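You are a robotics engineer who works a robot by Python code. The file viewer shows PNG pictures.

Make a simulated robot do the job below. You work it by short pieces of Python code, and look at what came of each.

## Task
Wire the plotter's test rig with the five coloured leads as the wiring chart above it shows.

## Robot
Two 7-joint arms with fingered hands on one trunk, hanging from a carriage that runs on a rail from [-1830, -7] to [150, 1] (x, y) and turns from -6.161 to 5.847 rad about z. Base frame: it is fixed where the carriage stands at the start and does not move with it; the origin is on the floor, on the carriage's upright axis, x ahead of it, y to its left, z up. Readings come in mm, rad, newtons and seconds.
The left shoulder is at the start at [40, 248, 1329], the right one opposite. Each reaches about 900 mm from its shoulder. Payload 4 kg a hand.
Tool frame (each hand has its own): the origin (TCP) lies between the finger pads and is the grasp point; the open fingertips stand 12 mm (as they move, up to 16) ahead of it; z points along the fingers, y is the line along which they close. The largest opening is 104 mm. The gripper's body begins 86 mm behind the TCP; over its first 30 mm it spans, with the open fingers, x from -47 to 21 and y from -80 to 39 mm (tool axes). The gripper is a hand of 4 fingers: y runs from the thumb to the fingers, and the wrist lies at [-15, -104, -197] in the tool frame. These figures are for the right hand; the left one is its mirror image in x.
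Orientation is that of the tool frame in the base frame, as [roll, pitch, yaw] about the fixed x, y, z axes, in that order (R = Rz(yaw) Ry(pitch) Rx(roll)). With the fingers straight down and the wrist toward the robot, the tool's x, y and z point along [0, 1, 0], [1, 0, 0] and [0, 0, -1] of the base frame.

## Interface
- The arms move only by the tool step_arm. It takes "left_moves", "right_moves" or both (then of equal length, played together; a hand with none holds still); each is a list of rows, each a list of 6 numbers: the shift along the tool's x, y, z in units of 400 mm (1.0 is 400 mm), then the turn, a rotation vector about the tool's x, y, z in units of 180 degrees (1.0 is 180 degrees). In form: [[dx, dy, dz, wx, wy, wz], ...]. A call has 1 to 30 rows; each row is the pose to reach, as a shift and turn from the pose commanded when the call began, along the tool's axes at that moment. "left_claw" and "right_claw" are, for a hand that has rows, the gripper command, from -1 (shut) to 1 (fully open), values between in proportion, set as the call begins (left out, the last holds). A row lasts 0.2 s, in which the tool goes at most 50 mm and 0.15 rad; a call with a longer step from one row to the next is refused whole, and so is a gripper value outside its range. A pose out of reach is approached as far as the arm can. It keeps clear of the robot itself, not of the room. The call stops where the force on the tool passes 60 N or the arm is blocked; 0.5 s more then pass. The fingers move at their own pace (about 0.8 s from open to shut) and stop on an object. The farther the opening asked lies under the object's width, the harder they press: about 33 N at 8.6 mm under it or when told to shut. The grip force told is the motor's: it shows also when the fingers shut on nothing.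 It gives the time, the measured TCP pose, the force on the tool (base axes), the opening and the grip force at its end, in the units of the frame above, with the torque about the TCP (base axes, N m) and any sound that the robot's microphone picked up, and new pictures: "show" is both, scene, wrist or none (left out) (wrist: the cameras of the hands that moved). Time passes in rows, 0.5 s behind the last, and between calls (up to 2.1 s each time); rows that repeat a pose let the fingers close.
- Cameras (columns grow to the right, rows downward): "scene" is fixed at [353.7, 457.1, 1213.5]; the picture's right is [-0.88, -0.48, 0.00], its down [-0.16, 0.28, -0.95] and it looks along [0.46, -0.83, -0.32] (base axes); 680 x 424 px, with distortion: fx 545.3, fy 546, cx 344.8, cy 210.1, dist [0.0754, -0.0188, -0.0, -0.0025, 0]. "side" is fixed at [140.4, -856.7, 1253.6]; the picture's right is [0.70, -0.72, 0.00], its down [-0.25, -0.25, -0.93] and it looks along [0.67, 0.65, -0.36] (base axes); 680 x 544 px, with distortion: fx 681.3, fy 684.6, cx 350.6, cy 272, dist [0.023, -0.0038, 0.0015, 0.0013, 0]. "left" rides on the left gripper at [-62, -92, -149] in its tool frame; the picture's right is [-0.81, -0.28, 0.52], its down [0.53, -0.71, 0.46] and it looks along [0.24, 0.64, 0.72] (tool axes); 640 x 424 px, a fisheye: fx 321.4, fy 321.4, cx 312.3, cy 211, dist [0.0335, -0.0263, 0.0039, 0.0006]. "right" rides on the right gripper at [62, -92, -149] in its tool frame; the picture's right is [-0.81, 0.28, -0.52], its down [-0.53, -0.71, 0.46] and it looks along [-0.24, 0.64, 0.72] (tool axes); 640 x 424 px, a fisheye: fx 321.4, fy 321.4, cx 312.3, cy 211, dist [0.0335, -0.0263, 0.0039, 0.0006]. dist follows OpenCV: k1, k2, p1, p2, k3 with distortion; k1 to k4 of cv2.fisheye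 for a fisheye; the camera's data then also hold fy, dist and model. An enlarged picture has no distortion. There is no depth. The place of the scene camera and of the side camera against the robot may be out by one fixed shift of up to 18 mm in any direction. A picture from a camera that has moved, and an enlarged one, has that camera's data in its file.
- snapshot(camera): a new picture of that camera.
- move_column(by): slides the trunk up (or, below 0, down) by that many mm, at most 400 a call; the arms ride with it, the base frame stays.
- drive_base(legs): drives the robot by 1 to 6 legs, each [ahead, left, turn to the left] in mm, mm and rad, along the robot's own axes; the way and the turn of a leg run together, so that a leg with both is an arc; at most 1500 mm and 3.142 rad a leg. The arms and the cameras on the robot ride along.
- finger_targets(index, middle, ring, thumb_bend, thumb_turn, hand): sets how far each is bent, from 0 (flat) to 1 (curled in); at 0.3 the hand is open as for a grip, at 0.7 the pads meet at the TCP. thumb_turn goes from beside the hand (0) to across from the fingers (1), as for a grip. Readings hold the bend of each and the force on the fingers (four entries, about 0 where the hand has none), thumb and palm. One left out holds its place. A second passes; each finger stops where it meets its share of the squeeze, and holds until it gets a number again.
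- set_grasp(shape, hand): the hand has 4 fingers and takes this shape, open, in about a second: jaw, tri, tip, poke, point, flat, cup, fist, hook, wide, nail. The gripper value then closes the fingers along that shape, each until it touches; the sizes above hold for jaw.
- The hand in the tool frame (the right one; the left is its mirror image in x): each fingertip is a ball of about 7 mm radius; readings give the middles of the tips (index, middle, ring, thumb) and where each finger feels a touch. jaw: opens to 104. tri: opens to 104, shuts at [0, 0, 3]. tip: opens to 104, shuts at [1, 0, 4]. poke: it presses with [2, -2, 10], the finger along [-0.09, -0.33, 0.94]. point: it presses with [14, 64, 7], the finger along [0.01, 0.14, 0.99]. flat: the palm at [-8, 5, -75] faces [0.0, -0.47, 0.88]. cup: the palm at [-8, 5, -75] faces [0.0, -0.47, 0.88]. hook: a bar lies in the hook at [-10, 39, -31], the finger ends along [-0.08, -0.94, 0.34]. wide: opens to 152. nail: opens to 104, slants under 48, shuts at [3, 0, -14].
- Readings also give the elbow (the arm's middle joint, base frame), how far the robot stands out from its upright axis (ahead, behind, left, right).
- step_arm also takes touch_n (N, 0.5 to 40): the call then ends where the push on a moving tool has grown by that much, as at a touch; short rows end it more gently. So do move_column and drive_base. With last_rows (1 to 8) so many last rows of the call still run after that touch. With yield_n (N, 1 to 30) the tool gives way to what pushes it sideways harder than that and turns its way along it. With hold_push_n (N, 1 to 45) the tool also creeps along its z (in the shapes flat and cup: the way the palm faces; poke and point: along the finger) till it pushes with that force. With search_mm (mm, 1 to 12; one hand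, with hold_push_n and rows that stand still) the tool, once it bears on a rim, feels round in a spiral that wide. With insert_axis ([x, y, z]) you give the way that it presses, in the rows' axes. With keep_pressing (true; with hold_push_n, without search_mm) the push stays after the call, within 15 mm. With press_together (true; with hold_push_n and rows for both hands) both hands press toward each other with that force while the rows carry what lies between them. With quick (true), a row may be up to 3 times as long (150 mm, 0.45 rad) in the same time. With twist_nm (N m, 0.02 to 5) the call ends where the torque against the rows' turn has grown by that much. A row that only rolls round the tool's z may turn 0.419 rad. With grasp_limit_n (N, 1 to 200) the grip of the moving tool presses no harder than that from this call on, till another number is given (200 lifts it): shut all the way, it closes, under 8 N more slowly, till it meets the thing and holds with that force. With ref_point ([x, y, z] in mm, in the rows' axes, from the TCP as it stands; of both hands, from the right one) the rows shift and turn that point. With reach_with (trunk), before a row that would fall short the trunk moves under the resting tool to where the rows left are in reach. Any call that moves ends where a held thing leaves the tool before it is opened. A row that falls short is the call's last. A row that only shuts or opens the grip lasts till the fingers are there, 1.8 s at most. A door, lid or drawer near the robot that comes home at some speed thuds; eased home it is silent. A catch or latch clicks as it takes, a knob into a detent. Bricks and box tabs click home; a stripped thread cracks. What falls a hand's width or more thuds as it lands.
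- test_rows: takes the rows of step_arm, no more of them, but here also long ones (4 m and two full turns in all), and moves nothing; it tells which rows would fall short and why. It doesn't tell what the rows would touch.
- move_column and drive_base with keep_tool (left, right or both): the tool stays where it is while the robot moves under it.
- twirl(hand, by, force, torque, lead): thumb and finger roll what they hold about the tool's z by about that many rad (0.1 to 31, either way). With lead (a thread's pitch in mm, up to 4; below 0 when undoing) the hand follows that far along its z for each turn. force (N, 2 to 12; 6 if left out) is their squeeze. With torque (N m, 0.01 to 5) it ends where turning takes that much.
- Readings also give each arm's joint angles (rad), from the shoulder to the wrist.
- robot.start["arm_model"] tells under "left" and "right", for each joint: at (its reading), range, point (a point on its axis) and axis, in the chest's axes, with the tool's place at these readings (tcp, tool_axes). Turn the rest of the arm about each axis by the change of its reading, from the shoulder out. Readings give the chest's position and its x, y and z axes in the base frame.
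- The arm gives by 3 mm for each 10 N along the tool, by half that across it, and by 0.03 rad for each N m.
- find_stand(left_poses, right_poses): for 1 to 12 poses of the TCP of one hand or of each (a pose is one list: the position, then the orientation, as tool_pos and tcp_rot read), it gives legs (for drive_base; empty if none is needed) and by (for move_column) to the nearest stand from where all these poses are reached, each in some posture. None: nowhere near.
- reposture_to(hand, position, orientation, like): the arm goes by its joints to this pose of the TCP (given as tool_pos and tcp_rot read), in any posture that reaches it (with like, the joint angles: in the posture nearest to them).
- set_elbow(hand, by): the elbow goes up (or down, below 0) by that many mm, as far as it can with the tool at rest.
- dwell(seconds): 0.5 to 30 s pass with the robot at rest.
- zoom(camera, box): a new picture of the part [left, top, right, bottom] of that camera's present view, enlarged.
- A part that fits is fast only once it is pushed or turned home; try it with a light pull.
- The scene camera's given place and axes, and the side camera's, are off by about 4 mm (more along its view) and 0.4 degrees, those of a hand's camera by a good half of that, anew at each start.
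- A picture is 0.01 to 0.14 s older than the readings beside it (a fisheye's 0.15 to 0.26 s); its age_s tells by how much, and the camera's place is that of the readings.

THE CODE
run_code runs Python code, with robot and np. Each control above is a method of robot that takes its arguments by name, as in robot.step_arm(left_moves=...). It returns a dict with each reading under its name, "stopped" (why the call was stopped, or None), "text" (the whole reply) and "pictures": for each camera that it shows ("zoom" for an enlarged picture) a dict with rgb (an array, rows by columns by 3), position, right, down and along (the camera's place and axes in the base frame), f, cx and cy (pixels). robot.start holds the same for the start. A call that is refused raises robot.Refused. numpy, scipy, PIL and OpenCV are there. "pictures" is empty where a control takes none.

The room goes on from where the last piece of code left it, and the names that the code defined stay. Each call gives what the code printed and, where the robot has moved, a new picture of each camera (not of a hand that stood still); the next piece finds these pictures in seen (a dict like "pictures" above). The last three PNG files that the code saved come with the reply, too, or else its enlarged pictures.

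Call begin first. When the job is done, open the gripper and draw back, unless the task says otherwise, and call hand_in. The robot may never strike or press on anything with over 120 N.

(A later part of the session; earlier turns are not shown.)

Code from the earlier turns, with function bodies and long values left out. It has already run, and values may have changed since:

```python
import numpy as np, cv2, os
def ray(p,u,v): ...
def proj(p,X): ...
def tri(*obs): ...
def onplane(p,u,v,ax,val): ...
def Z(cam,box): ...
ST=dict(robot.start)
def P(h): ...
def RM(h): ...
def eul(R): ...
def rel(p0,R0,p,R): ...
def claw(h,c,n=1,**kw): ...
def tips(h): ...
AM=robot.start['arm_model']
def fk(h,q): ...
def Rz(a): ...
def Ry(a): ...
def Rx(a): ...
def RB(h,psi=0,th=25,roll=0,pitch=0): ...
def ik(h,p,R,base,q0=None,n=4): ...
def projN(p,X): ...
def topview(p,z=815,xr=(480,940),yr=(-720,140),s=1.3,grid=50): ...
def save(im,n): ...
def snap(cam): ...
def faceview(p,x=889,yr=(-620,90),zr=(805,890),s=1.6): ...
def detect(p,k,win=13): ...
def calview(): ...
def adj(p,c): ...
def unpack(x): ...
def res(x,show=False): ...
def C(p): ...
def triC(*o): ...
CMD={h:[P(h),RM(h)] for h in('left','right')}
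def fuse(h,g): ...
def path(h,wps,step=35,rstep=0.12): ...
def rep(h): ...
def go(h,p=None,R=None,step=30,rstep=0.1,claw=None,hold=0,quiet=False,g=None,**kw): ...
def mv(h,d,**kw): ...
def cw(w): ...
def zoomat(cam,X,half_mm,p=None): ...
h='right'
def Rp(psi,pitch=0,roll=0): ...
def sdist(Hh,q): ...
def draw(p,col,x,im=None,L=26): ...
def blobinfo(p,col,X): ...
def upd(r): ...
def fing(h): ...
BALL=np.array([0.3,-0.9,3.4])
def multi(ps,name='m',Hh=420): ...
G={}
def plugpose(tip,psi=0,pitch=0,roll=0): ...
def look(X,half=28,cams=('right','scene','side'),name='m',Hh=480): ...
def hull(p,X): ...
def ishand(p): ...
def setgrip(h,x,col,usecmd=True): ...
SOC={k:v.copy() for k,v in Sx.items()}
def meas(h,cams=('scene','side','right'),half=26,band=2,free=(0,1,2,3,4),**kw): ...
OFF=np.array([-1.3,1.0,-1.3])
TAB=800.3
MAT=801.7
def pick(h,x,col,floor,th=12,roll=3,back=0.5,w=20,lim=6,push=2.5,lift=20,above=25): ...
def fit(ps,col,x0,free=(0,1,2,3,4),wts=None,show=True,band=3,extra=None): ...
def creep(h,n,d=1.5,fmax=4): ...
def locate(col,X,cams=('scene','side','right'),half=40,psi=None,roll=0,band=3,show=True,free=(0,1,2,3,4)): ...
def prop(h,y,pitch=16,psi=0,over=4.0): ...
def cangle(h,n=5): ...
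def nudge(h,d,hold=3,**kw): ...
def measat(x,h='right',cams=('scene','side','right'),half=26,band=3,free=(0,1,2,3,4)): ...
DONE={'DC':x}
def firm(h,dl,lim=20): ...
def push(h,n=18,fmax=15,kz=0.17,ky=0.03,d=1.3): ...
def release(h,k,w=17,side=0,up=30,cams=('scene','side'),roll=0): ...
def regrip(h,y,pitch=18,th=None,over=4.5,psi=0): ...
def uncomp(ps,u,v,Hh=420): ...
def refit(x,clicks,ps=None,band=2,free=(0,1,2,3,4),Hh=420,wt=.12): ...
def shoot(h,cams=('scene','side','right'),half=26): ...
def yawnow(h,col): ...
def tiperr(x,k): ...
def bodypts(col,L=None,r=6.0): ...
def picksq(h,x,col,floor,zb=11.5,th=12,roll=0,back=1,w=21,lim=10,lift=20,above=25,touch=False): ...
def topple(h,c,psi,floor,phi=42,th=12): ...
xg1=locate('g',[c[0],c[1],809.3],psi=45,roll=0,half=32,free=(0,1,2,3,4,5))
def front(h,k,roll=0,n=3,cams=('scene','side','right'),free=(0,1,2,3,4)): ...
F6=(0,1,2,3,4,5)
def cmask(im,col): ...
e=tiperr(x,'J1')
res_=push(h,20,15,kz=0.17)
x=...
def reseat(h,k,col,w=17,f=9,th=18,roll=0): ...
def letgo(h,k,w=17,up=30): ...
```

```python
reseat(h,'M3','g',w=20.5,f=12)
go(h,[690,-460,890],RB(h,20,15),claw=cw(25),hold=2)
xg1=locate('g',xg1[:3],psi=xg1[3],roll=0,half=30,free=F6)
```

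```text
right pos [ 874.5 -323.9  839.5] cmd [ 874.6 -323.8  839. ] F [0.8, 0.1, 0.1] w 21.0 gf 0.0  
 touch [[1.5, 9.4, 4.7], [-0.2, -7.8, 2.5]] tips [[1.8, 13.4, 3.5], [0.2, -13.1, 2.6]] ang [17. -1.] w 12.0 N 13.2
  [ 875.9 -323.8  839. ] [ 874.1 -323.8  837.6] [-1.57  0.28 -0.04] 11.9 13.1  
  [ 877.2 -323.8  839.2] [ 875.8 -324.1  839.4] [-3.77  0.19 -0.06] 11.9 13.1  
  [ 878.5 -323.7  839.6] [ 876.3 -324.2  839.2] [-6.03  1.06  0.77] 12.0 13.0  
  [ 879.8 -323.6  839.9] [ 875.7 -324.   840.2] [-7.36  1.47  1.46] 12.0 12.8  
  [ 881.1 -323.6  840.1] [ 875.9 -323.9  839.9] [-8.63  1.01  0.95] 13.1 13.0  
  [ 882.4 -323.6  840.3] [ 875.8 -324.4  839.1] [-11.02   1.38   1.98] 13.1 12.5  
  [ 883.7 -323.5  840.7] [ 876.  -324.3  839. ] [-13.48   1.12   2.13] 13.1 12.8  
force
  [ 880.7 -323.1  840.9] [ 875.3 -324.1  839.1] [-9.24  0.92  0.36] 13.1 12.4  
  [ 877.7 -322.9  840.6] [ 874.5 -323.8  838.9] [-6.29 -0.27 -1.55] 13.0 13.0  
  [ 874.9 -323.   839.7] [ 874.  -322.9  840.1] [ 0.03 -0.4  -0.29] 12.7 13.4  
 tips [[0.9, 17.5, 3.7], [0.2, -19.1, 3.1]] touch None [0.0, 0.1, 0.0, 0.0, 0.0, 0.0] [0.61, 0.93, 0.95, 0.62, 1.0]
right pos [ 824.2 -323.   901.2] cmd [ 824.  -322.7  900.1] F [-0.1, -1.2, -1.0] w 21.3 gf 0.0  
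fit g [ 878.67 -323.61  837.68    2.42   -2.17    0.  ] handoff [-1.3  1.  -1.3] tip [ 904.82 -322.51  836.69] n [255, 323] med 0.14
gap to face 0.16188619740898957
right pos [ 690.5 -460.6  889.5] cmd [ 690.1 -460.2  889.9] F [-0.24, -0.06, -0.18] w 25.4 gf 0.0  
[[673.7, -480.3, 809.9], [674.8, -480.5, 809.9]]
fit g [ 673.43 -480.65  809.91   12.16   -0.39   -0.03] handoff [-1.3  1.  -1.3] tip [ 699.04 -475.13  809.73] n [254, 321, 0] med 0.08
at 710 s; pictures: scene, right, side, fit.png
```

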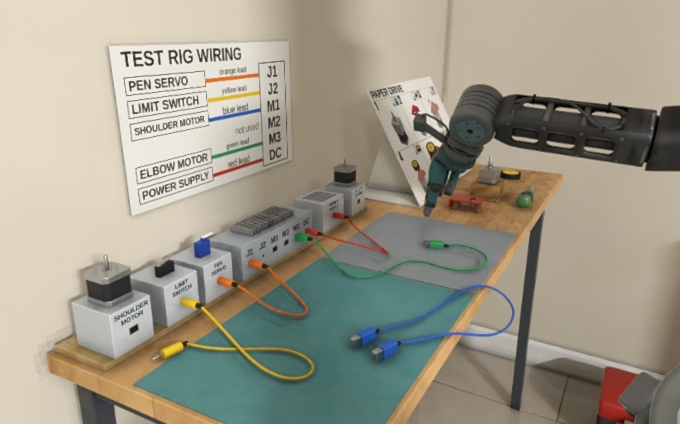

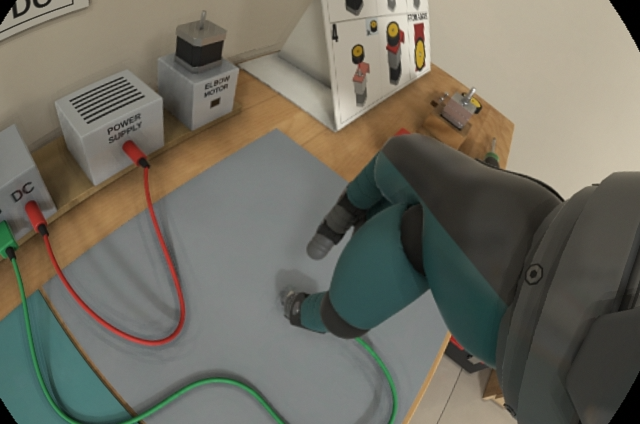

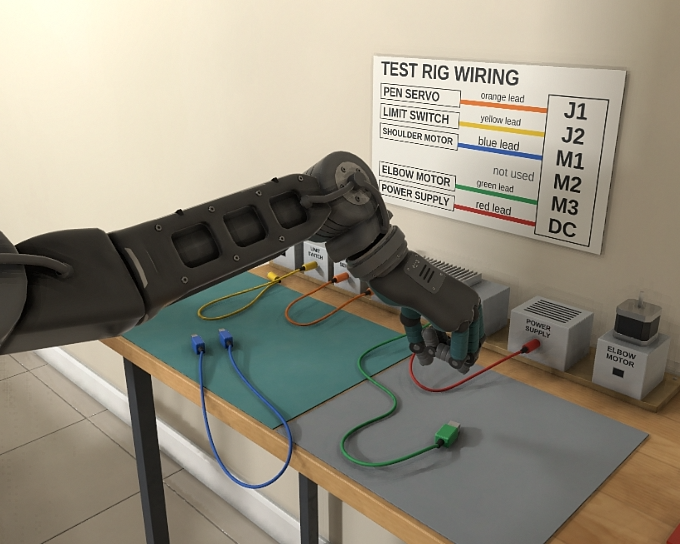

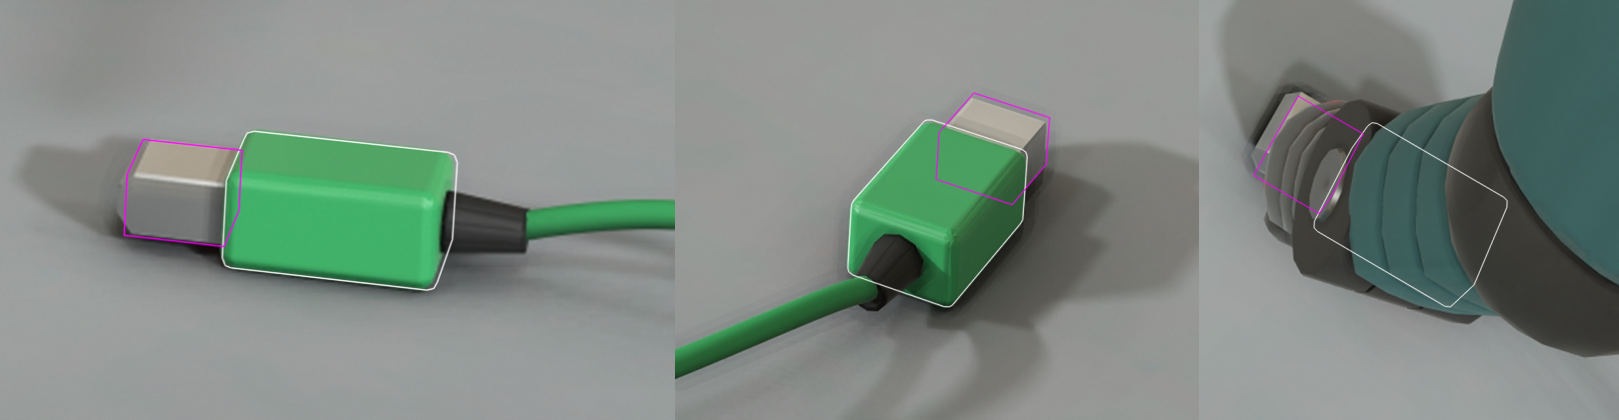

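```python
ok=picksq(h,xg1,'g',MAT,zb=9,th=15,roll=1.5,back=1.5,w=25,lim=11,touch=True)
if ok:
    go(h,[730,-545,860],RB(h,5,15),step=12,quiet=True)
    go(h,[835,-570,850],RB(h,0,15),step=12,rstep=.06,hold=2);cangle(h,2)
    x=meas(h,band=4,free=F6);setgrip(h,x,'g')
    x=front(h,'EL',free=F6)
```

```text
right pos [ 670.8 -482.3  815.8] cmd [ 670.4 -481.7  815.8] F [0.3, -0.7, 0.4] w 26.6 gf 0.0 STOP: stopped in row 7 (right hand): the force on the tool changed by as much as was asked; the commanded pose now lies on the row's line, as far along as the tool got 
 tips [[-0.2, 20.1, 3.9], [0.0, -20.8, 3.0]] touch [[-5.2, 21.0, 11.0], None, None, None] [0.7, 0.0, 0.0, 0.0, 0.1, 0.0] [0.59, 0.93, 0.95, 0.6, 1.0]
 touch [[0.9, 8.4, 4.4], [-0.0, -8.0, 2.8]] tips [[1.5, 14.0, 3.7], [-0.2, -14.2, 1.9]] ang [7. 8.] w 15.8 N 4.2
right pos [ 670.7 -483.   835.4] cmd [ 670.4 -481.7  836.2] F [0.5, -0.7, 0.2] w 15.8 gf 4.6  
 tips [[1.5, 14.0, 3.7], [-0.2, -14.2, 1.9]] touch [[0.7, 9.0, 4.4], None, None, [-0.3, -7.7, 1.9]] [4.3, 0.0, 0.0, 0.0, 4.2, 0.1] [0.64, 0.99, 1.0, 0.64, 1.0]
right pos [ 835.8 -569.6  849.6] cmd [ 835.2 -569.9  849.9] F [0.16, -0.66, -0.29] w 15.8 gf 5.0  
 touch [[0.7, 8.9, 3.5], [0.4, -8.6, 2.3]] tips [[1.5, 14.0, 3.7], [2.1, -14.2, 3.5]] ang [ -2. -12.] w 15.1 N 4.0
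fit g [ 839.22 -571.21  845.39   -2.68    0.63   -2.12] handoff [-0.91  0.47 -2.94] tip [ 865.39 -572.43  845.67] n [110, 132, 352] med 0.09
in hand: centre [2.71 1.31 5.4 ] tip [28.06  2.55 11.9 ] axis [0.97 0.05 0.25]
right pos [ 859.1 -571.6  841.3] cmd [ 858.8 -571.2  841.6] F [0.29, -0.17, -0.13] w 16.6 gf 5.3  
fit g [ 862.45 -572.36  836.99    1.18   -0.68    0.86] handoff [ 0.37  0.73 -3.54] tip [ 888.64 -571.82  836.68] n [117, 154, 344] med 0.07
in hand: centre [2.37 1.45 5.32] tip [27.66  2.16 12.15] axis [0.97 0.03 0.26]
right pos [ 862.  -571.4  840.2] cmd [ 861.1 -571.1  841.6] F [-0.26, 0.15, -0.07] w 16.4 gf 4.5  
fit g [ 864.37 -571.9   835.95    1.61   -1.53    0.72] handoff [-1.94 -0.79 -3.64] tip [ 890.55 -571.17  835.26] n [115, 148, 349] med 0.07
in hand: centre [1.69 1.06 6.29] tip [26.8   1.16 13.75] axis [0.96 0.   0.28]
right pos [ 861.6 -571.2  842. ] cmd [ 861.4 -571.4  842.7] F [-0.06, -0.16, -0.27] w 16.4 gf 4.8  
fit g [ 864.99 -572.29  837.69    0.56   -0.19    0.12] handoff [-0.5  -1.01 -3.2 ] tip [ 891.19 -572.04  837.6 ] n [114, 142, 353] med 0.07
in hand: centre [2.03 1.01 5.82] tip [27.16  0.99 13.23] axis [ 0.96 -0.    0.28]
right pos [ 861.6 -571.3  841.9] cmd [ 861.2 -571.3  842. ] F [-0.4, 0.09, 0.03] w 16.2 gf 5.8  
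fit g [ 865.26 -572.22  837.55   -0.08   -0.36   -0.05] handoff [-0.78 -0.57 -1.66] tip [ 891.45 -572.25  837.38] n [106, 138, 355] med 0.08
in hand: centre [2.63 0.97 5.44] tip [27.72  1.04 12.99] axis [0.96 0.   0.29]
err [-1.54 -0.05  0.38]
at 731 s; pictures: scene, right, side, fit.png
```

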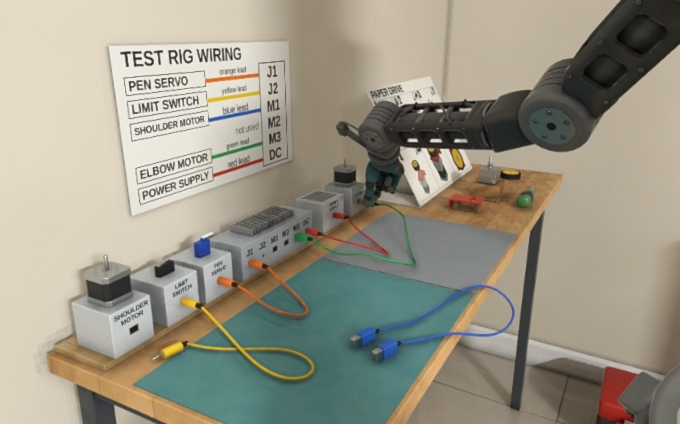

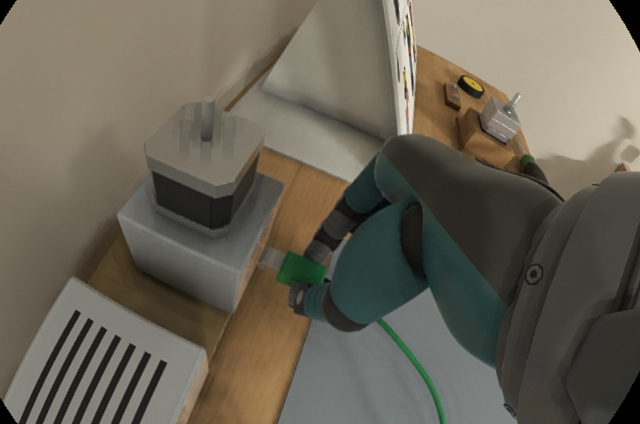

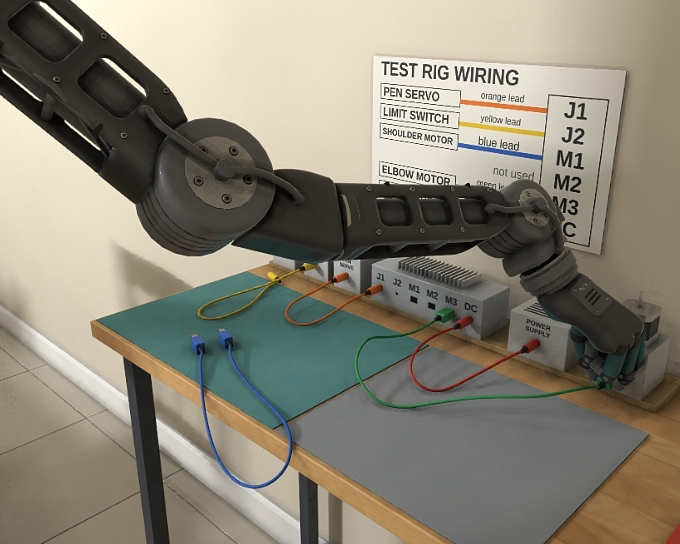

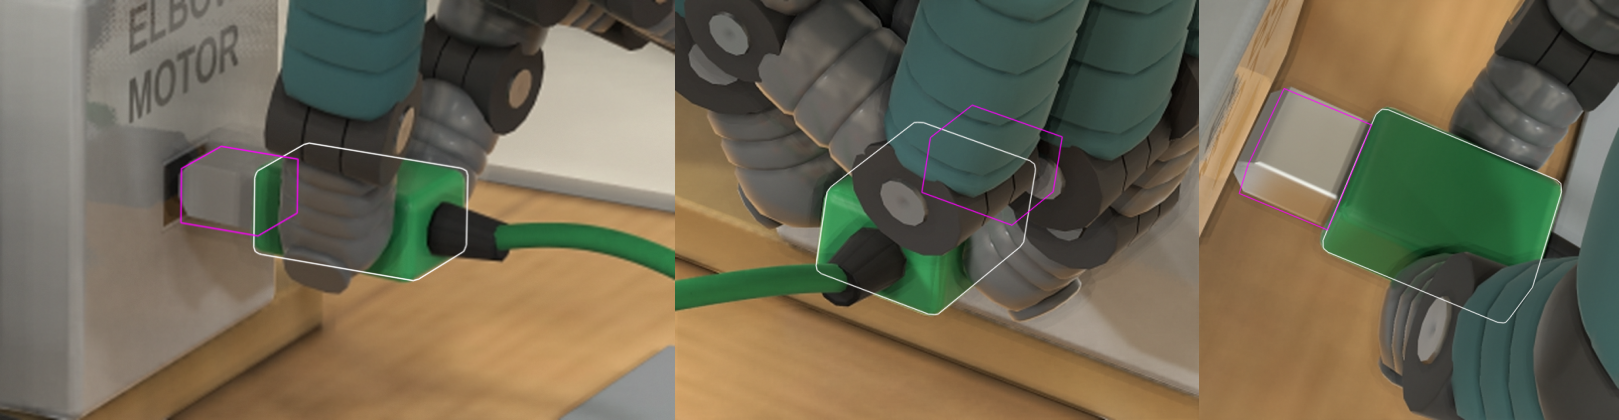

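```python
e=tiperr(x,'EL');nudge(h,[0,-e[1],-e[2]*.6],hold=1);G['zc']=0
print(push(h,7,1.8,d=1.1));x=meas(h,band=4,free=F6);print(tiperr(x,'EL'))
```

```text
[ 861.2 -571.2  841.8] [ 861.8 -571.1  840.9] [-0.5  0.5 -0.2] 15.5 4.0  
  [ 862.3 -571.2  841.8] [ 863.4 -572.7  840.8] [-0.01 -0.04 -0.11] 16.1 4.0  
  [ 863.4 -571.2  841.8] [ 863.2 -571.   840.2] [-0.41  0.25 -0.34] 16.5 4.1  
  [ 864.5 -571.2  841.9] [ 863.9 -572.8  841.7] [ 0.   -0.12 -0.1 ] 16.5 4.0  
  [ 865.6 -571.2  841.9] [ 866.8 -570.8  841.4] [-1.12  0.1  -0.17] 15.6 3.7  
  [ 866.7 -571.2  842. ] [ 866.  -571.3  841.4] [-1.37  0.12 -0.09] 15.5 3.7  
  [ 867.8 -571.2  842. ] [ 867.5 -571.6  841.2] [-2.32  0.46 -0.18] 14.0 9.5  
force
fit g [ 870.51 -572.61  836.51    0.4    -0.8     0.21] handoff [-0.8  -0.13 -4.95] tip [ 896.7  -572.42  836.14] n [118, 137, 365] med 0.08
[ 3.71 -0.22 -0.86]
at 737 s; pictures: scene, right, side, fit.png
```

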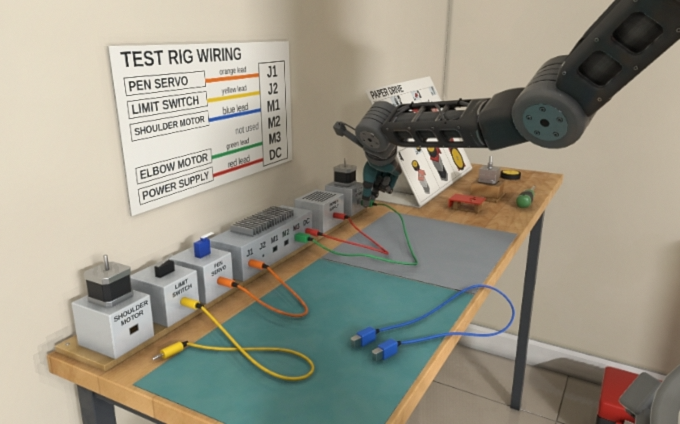

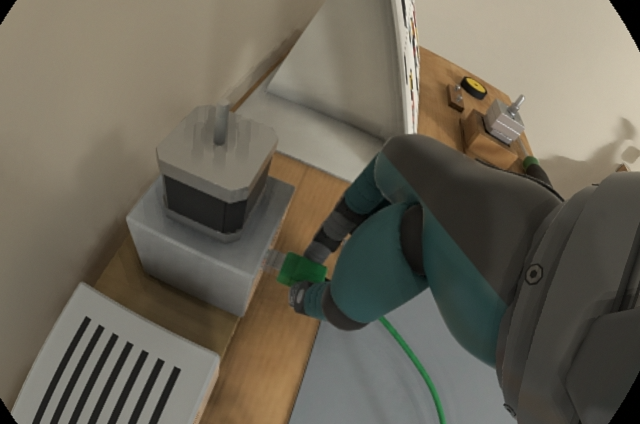

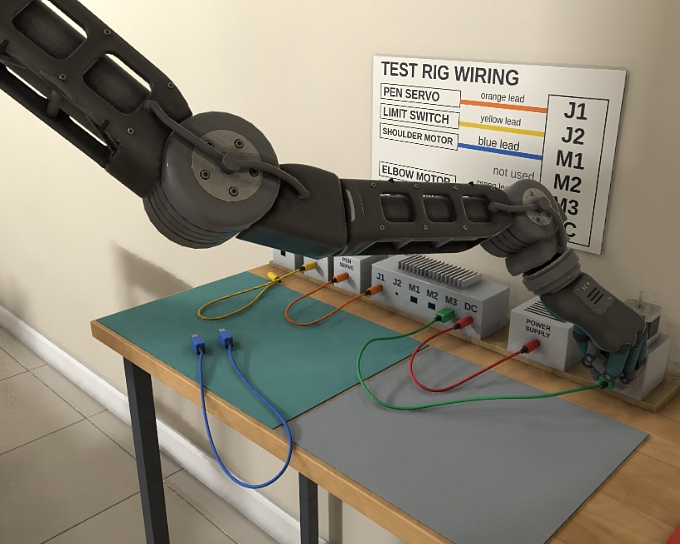

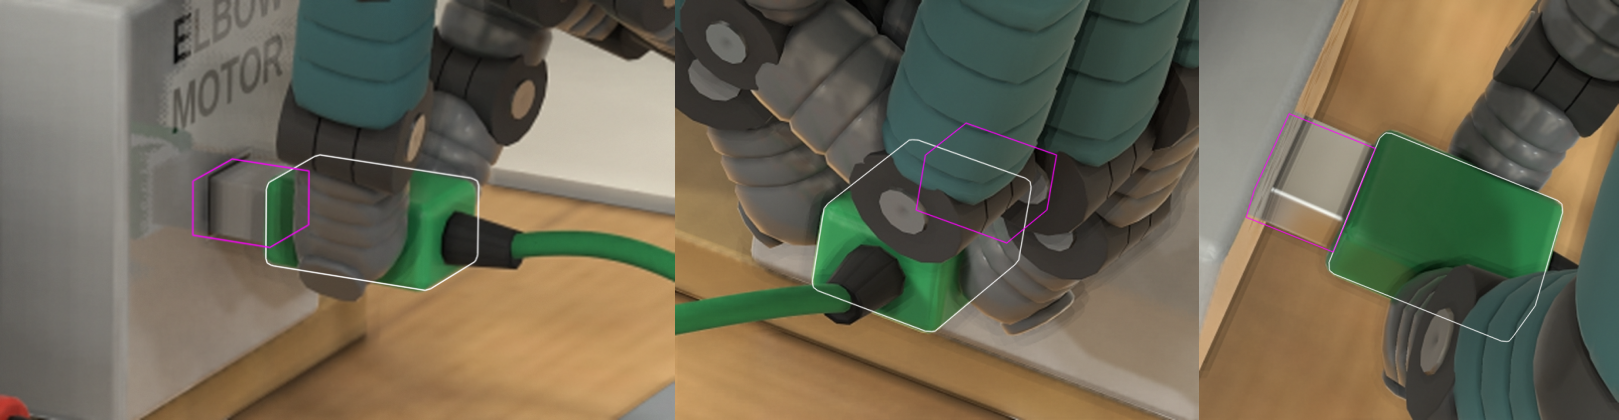

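```python
def home(h,k,w,kz=.15):
    go(h,claw=-1,hold=3,grasp_limit_n=20,quiet=True)
    res_=push(h,20,15,kz=kz);print(res_);fing(h)
    if res_=='snap':
        print(push(h,5,11.5,kz=kz,d=1.1));letgo(h,k,w)
    else: shoot(h)
    return res_
home(h,'EL',21.5)
```

```text
[ 869.1 -571.2  842. ] [ 867.5 -571.6  841.4] [-2.75  0.3   0.01] 12.2 17.6  
  [ 870.4 -571.2  842.2] [ 867.9 -571.6  840.8] [-4.02  0.05  0.66] 12.2 17.6  
  [ 871.7 -571.1  842.4] [ 869.5 -572.3  842.1] [-3.58 -0.05  0.24] 12.1 17.4  
  [ 873.  -571.1  842.4] [ 870.5 -571.8  842.3] [-5.11  0.47  0.79] 12.8 18.2  
  [ 874.3 -571.1  842.6] [ 870.8 -571.4  842.4] [-5.98  0.01  1.14] 12.8 18.8  
  [ 875.6 -571.1  842.7] [ 872.3 -571.7  840.2] [-8.26 -0.27  1.13] 12.8 18.3  
  [ 876.9 -571.   843. ] [ 871.6 -571.6  840.2] [-9.34  0.4   1.4 ] 12.6 17.6  
  [ 878.2 -571.   843.2] [ 872.  -571.5  840.1] [-9.84  0.1   1.05] 12.6 17.8  
  [ 879.5 -570.9  843.3] [ 873.1 -571.5  840.3] [-12.76   0.61   2.18] 12.7 17.8  
  [ 880.8 -570.9  843.7] [ 873.4 -571.7  840.1] [-13.07   1.28   2.78] 12.7 17.8  
  [ 882.1 -570.8  843.8] [ 876.4 -571.9  840.9] [-10.73   0.37   1.42] 12.6 17.7  heard: snap
snap
 tips [[1.6, 13.1, 3.8], [0.6, -12.3, 1.9]] touch [[0.9, 9.0, 3.5], None, None, [0.5, -8.1, 2.0]] [17.7, 0.0, 0.0, 0.1, 18.4, 0.1] [0.65, 1.0, 1.0, 0.65, 1.0]
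  [ 883.2 -570.8  843.8] [ 877.8 -572.2  840.9] [-12.55   1.18   1.83] 12.6 17.9  
force
  [ 880.2 -570.5  843.9] [ 878.1 -573.   842.2] [-5.96 -0.93 -0.97] 12.6 18.4  
  [ 877.5 -570.8  843.2] [ 875.8 -571.1  842.6] [-2.85 -2.22 -1.66] 12.5 19.1  
 tips [[0.2, 17.9, 4.1], [0.5, -18.2, 3.0]] touch None [0.0, 0.0, 0.1, 0.1, 0.0, 0.0] [0.61, 0.94, 0.95, 0.62, 1.0]
right pos [ 827.8 -570.7  904.1] cmd [ 826.6 -570.8  903. ] F [-0.4, -0.7, -0.4] w 21.7 gf 0.0  
fit g [ 879.98 -572.41  837.1     0.08   -1.54    0.  ] handoff [-1.3  1.  -1.3] tip [ 906.17 -572.37  836.39] n [179, 264] med 0.12
gap to face 0.017501786616548998
at 757 s; pictures: scene, right, side, fit.png
```

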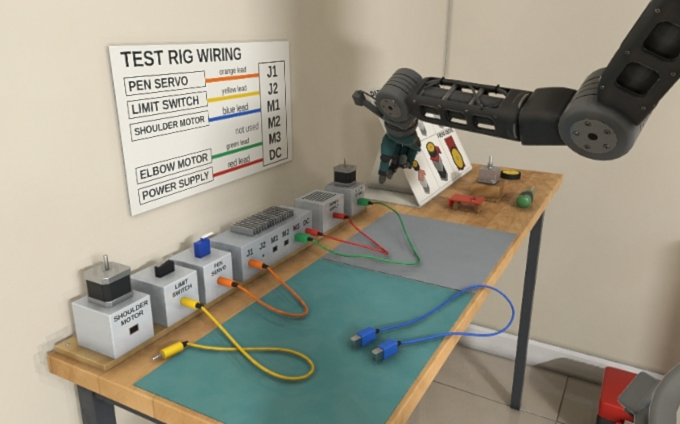

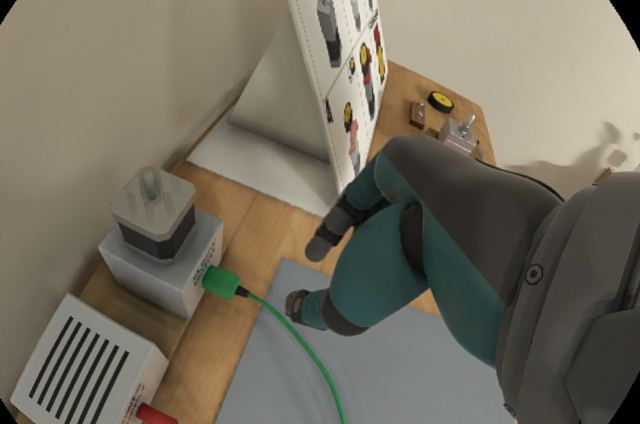

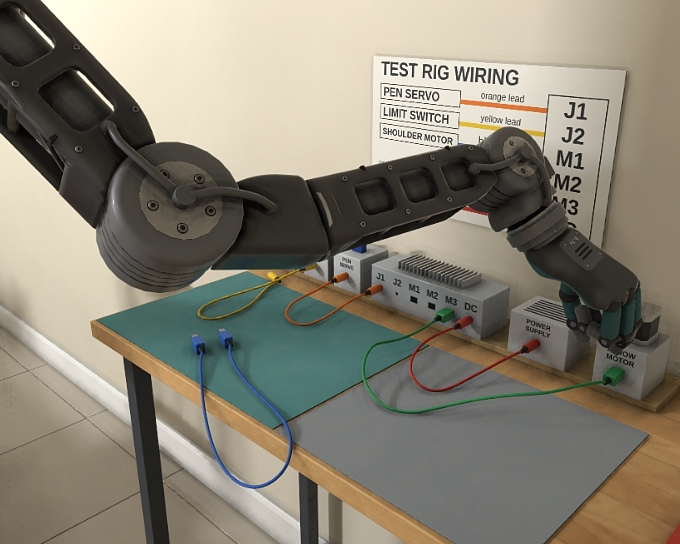

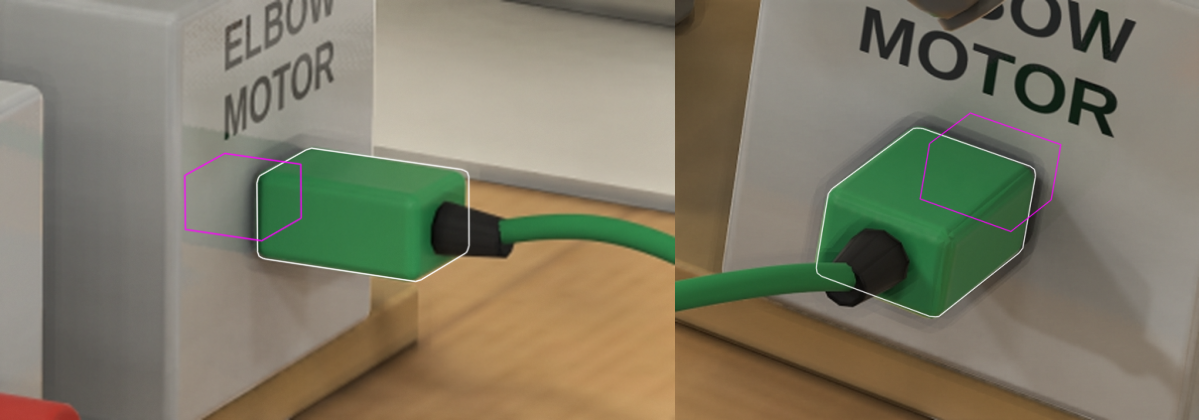

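```python
print(P(h), CMD[h][0])
```

```text
[ 827.8 -570.7  904.1] [ 826.62 -570.77  903.04]
at 757 s; pictures: none, as the robot has not moved
```

```python
a=C(snap('scene'));b=C(snap('side'))
save(np.hstack([a['rgb'],b['rgb'][:424]]),'raw')
save(topview(a,z=809),'t1');save(topview(b,z=809),'t2')
```

```text
at 757 s; pictures: raw.png, t1.png, t2.png
```

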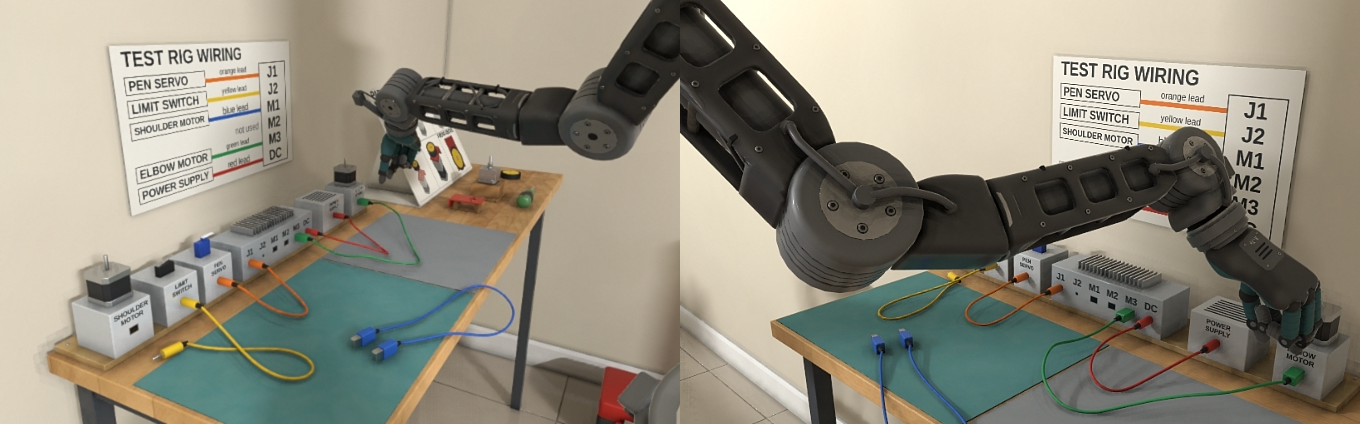

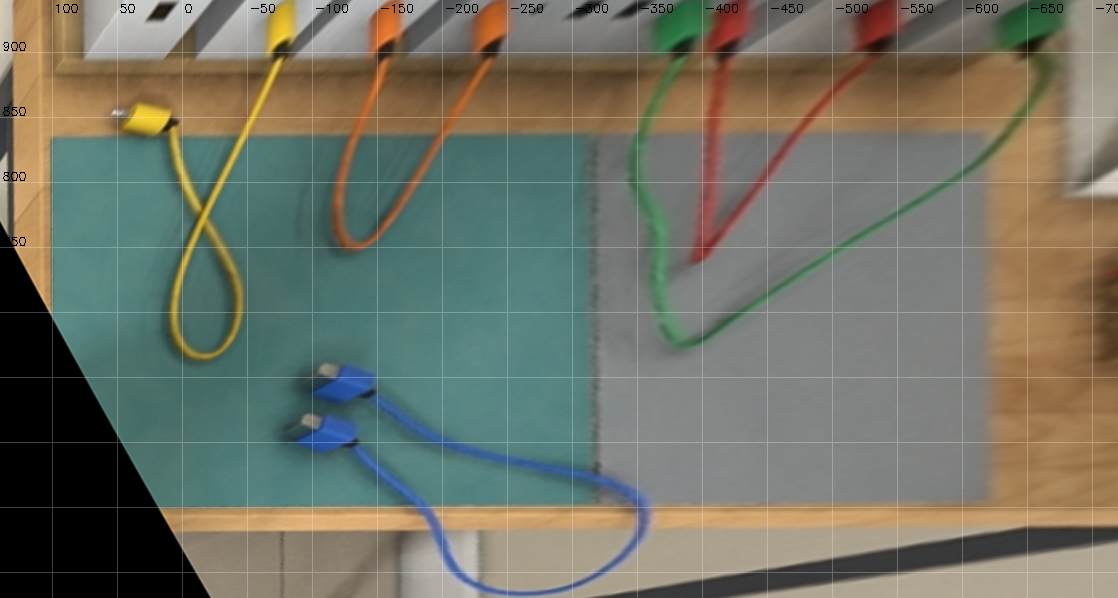

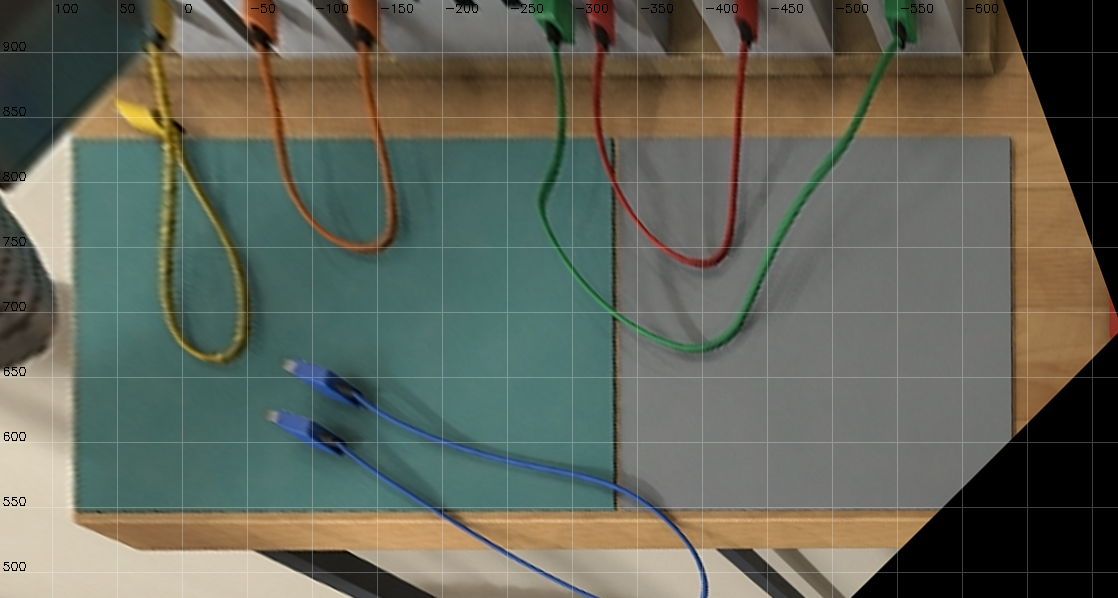

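```python
print(tips(h),BALL)
go(h,[790,-300,930],RB(h,0,18,1.5),quiet=True)
go(h,[830,20,900],RB(h,0,18,1.5),hold=1)
x=locate('y',[848,28,807],psi=85,half=36);xy1=x.copy()
```

```text
[[  0.2  17.9   4.1]
 [ -7.4  -3.7 -47. ]
 [-24.7  -6.7 -55. ]
 [  0.5 -18.2   3. ]] [ 0.3 -0.9  3.4]
right pos [829.   20.1 898.7] cmd [829.8  20.  899.7] F [-1.0, -0.8, 0.4] w 21.7 gf 0.1  
[[849.5, 26.0, 807.0], [850.2, 31.3, 807.0], [849.6, 27.9, 807.0]]
fit y [849.22  26.53 807.41  77.58   0.94   0.  ] handoff [0.31 3.33 5.68] tip [855.02  52.89 807.86] n [267, 185, 262] med 0.13
at 763 s; pictures: scene, right, side, fit.png
```

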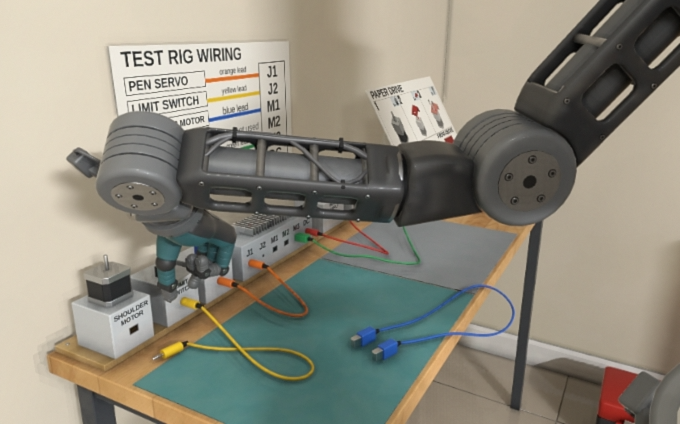

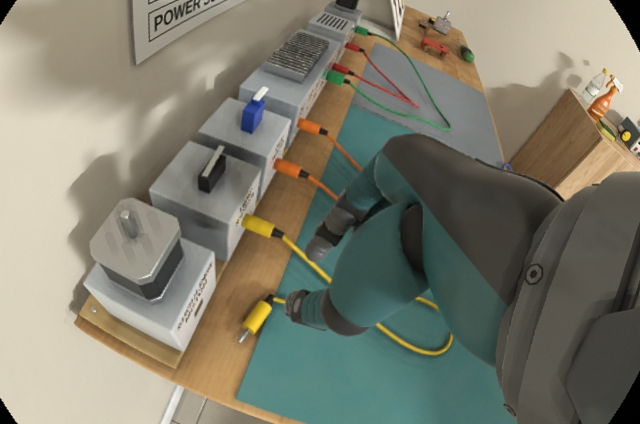

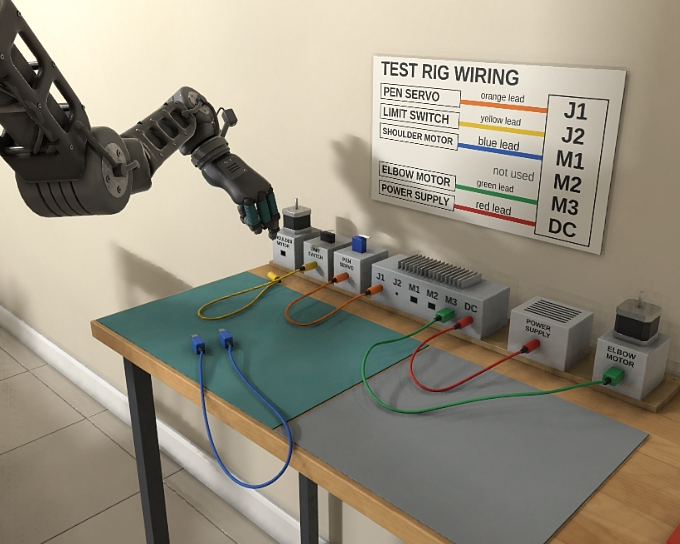

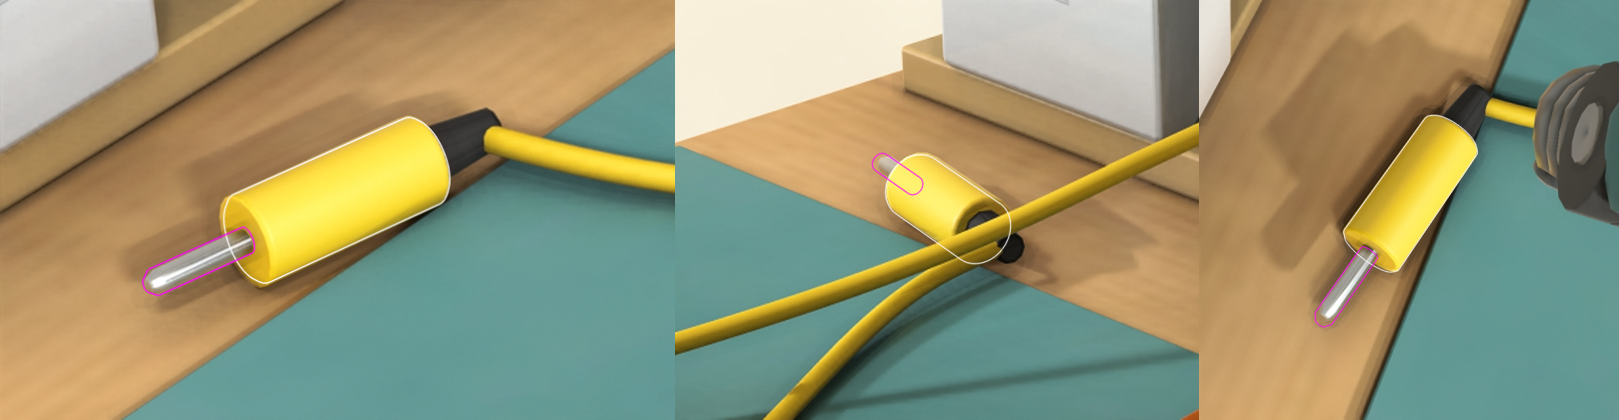

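```python
R=RB(h,-20,18,1.5)
c=np.array([866.5,19,TAB+10.0])
go(h,c-R@BALL+[-3,0,35],R,claw=-1,grasp_limit_n=5,step=15,hold=2)
r=go(h,c-R@BALL,R,step=4,touch_n=2,hold=1);fing(h)
if not r['stopped']:
    r=mv(h,[-28,4,0.5],step=1.5,touch_n=3,hold=1);fing(h)
    mv(h,[4,0,2],step=2,quiet=True);mv(h,[0,0,50],step=10,hold=1)
    x=locate('y',[828,31,808],psi=70,half=36);xy1=x.copy()
```

```text
right pos [857.8  17.8 852.2] cmd [860.9  18.4 849.4] F [0.0, 0.4, 0.8] w 0.0 gf 5.4  
SHORT ['chest position: [144.0, 0.6, 1328.5]', 'chest axes: [[0.8678, 0.4969, 0.0], [-0.4969, 0.8678, 0.0001], [0.0, -0.0001, 1.0]]']
right pos [857.8  18.1 851.4] cmd [860.9  18.4 849.4] F [0.1, 0.7, 0.4] w 0.0 gf 5.2  
 tips [[2.8, 3.8, 4.6], [0.5, -6.2, 4.1]] touch None [0.0, 0.0, 0.0, 0.0, 0.0, 0.1] [0.7, 1.0, 1.0, 0.7, 1.0]
SHORT ['chest position: [144.1, 0.5, 1328.8]', 'chest axes: [[0.8678, 0.4969, 0.0], [-0.4969, 0.8678, 0.0], [0.0, 0.0, 1.0]]']
right pos [855.6  18.4 850.2] cmd [855.7  19.1 849.5] F [-0.4, 0.0, -0.4] w 0.0 gf 5.1  
 tips [[2.8, 3.8, 4.6], [0.5, -6.2, 4.1]] touch None [0.0, 0.0, 0.1, 0.0, 0.0, 0.1] [0.7, 1.0, 1.0, 0.7, 1.0]
right pos [859.6  19.6 901.8] cmd [859.7  19.2 901.5] F [0.1, -0.6, -0.2] w 0.0 gf 5.2  
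[[848.4, 27.0, 808.0], [850.0, 25.7, 808.0], [851.4, 30.4, 808.0]]
fit y [849.18  26.6  807.46  77.13   0.61   0.  ] handoff [2.26 3.66 0.42] tip [855.2   52.92 807.74] n [262, 188, 302] med 0.12
at 769 s; pictures: scene, right, side, fit.png
```

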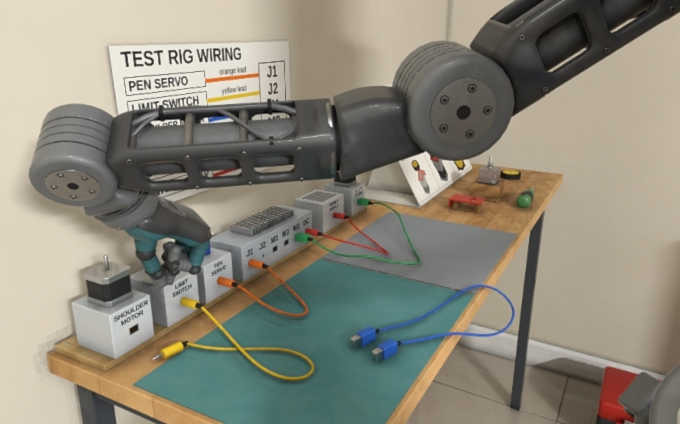

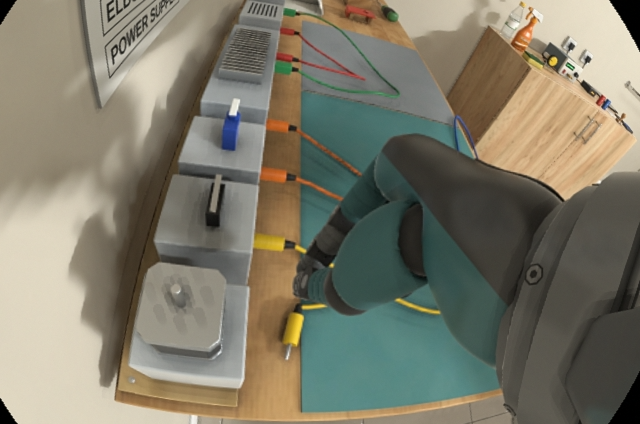

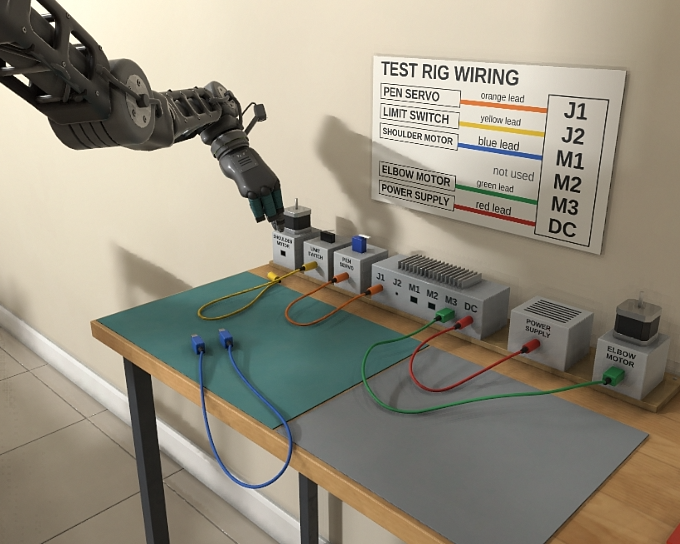

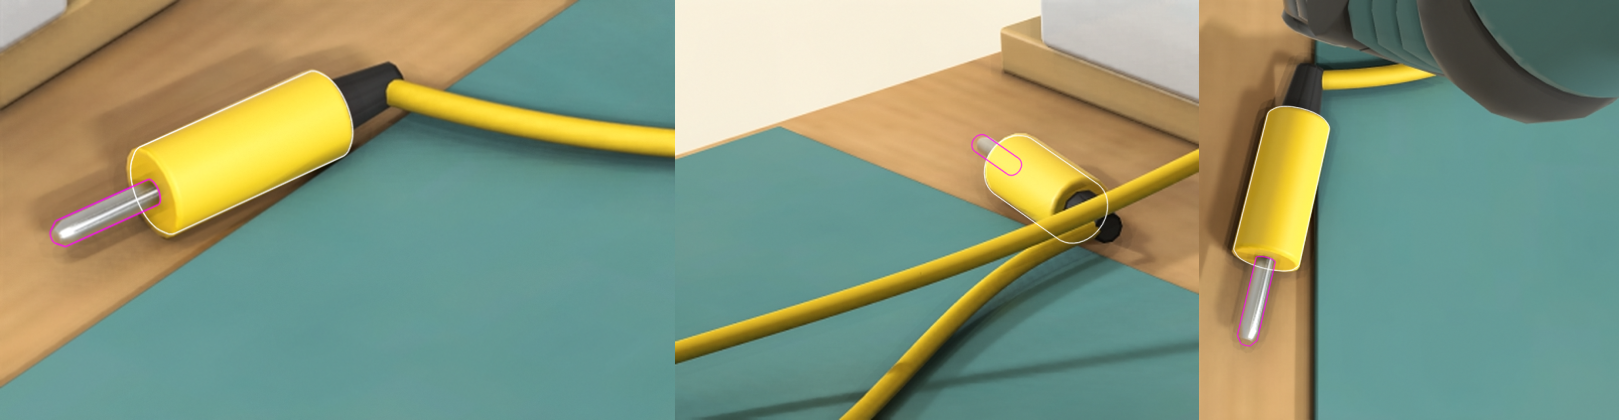

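```python
print([k for k in ST.keys()])
q=np.array(ST['right_joints']) if 'right_joints' in ST else None
print(q, AM[h]['range'])
poses={'push':([865,19,813],RB(h,-20,18,1.5)),'pick':([828,30,812],RB(h,70,12,2)),'prop':([875,90,818],RB(h,0,34,1.5)),'prop2':([875,90,818],RB(h,0,20,1.5)),'J2':([880,-221,840],RB(h,0,14,1.5)),'SH':([880,47,840],RB(h,0,15,1.5)),'b':([604,-106,815],RB(h,71,12,0))}
for base in [(146,29.7,1330),(146,29.7,1250),(146,40,1330),(146,40,1250),(146,50,1280)]:
    print(base,[(k,)+tuple(np.round(ik(h,p,R,base,q,2)[1:3],2).tolist()) for k,(p,R) in poses.items()])
```

```text
['stopped', 'text', 'time_s', 'left_tool_pos', 'left_tcp_rot', 'left_force', 'left_wrist_torque', 'left_grip_width', 'left_grip_force', 'left_shape', 'left_bend', 'left_finger forces', 'left_fingertips', 'left_joint angles', 'left_elbow', 'right_tool_pos', 'right_tcp_rot', 'right_force', 'right_wrist_torque', 'right_grip_width', 'right_grip_force', 'right_shape', 'right_bend', 'right_finger forces', 'right_fingertips', 'right_joint angles', 'right_elbow', 'trunk travel left (down, up)', 'robot x, y, heading', 'stands out', 'chest position', 'chest axes', 'pictures', 'arm_model', 'left_mean force', 'right_mean force', "right joints allow a turn about the tool's z of", "left joints allow a turn about the tool's z of", 'left hand out of reach, approached as far as the arm can', 'stopped in row 14 (right hand)', '_mean', '_snd', 'stopped in row 9 (right hand)', 'stopped in row 5 (right hand)', 'stopped in row 8 (right hand)', 'stopped in row 6 (right hand)', 'stopped in row 4 (right hand)', 'stopped in row 12 (right hand)', 'heard', 'stopped in row 13 (right hand)', 'stopped in row 7 (right hand)', 'stopped in row 11 (right hand)', 'right hand out of reach, approached as far as the arm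 can']
None [[-1.15192, 2.96706], [-0.40143, 2.56563], [-2.56563, 2.56563], [0.03491, 2.51327], [-2.86234, 2.86234], [-2.00713, 2.00713], [-3.00197, 3.00197]]
(146, 29.7, 1330) [('push', 21.16, 0.15), ('pick', 0.0, 0.85), ('prop', 9.2, 0.15), ('prop2', 21.54, 0.15), ('J2', 0.01, 0.46), ('SH', 4.66, 0.15), ('b', 0.0, 0.38)]
(146, 29.7, 1250) [('push', 0.01, 0.27), ('pick', 0.0, 0.68), ('prop', 0.0, 0.31), ('prop2', 0.01, 0.33), ('J2', 0.0, 0.43), ('SH', 0.0, 0.28), ('b', 0.01, 0.15)]
(146, 40, 1330) [('push', 0.0, 0.26), ('pick', 0.0, 0.84), ('prop', 0.0, 0.37), ('prop2', 0.01, 0.37), ('J2', 0.01, 0.21), ('SH', 0.02, 0.34), ('b', 0.0, 0.31)]
(146, 40, 1250) [('push', 0.0, 0.19), ('pick', 0.0, 0.65), ('prop', 0.0, 0.34), ('prop2', 0.0, 0.32), ('J2', 0.02, 0.15), ('SH', 0.0, 0.29), ('b', 0.01, 0.07)]
(146, 50, 1280) [('push', 0.0, 0.21), ('pick', 0.0, 0.72), ('prop', 0.05, 0.18), ('prop2', 0.01, 0.09), ('J2', 0.02, 0.43), ('SH', 0.01, 0.12), ('b', 0.01, 0.11)]
at 769 s; pictures: none, as the robot has not moved
```

```python
mv(h,[-40,0,15],quiet=True)
r=upd(robot.drive_base(legs=[[0,0,0.145]],keep_tool='right'));print(r['stopped'],ST['robot x, y, heading'],ST['chest position'],P(h),ST['right_joint angles'])
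CMD[h]=[P(h),RM(h)];CMD['left']=[P('left'),RM('left')]
R=RB(h,-20,18,1.5)
c=np.array([866.5,19,TAB+10.0])
r=go(h,c-R@BALL+[-3,0,35],R,claw=-1,grasp_limit_n=5,step=15,hold=2)
print(ST['right_joint angles'])
x=measat(xy1)
```

```text
None [142.5, 2.0, 0.663] [145.1, 0.1, 1329.6] [819.2  18.9 916.4] [0.538, -0.003, 0.11, 1.229, -0.728, -2.012, 2.335]
right pos [860.9  19.8 847.9] cmd [861.7  18.9 848.3] F [0.45, 0.4, -0.09] w 0.0 gf 4.8  
[0.721, 0.037, 0.169, 0.738, -0.693, -1.763, 2.527]
fit g [849.18  26.6  807.46  77.13   0.61   0.  ] handoff [-1.3  1.  -1.3] tip [855.02  52.14 807.73] n [0, 0, 0] med 0.0
at 774 s; pictures: scene, right, left, side, fit.png
```

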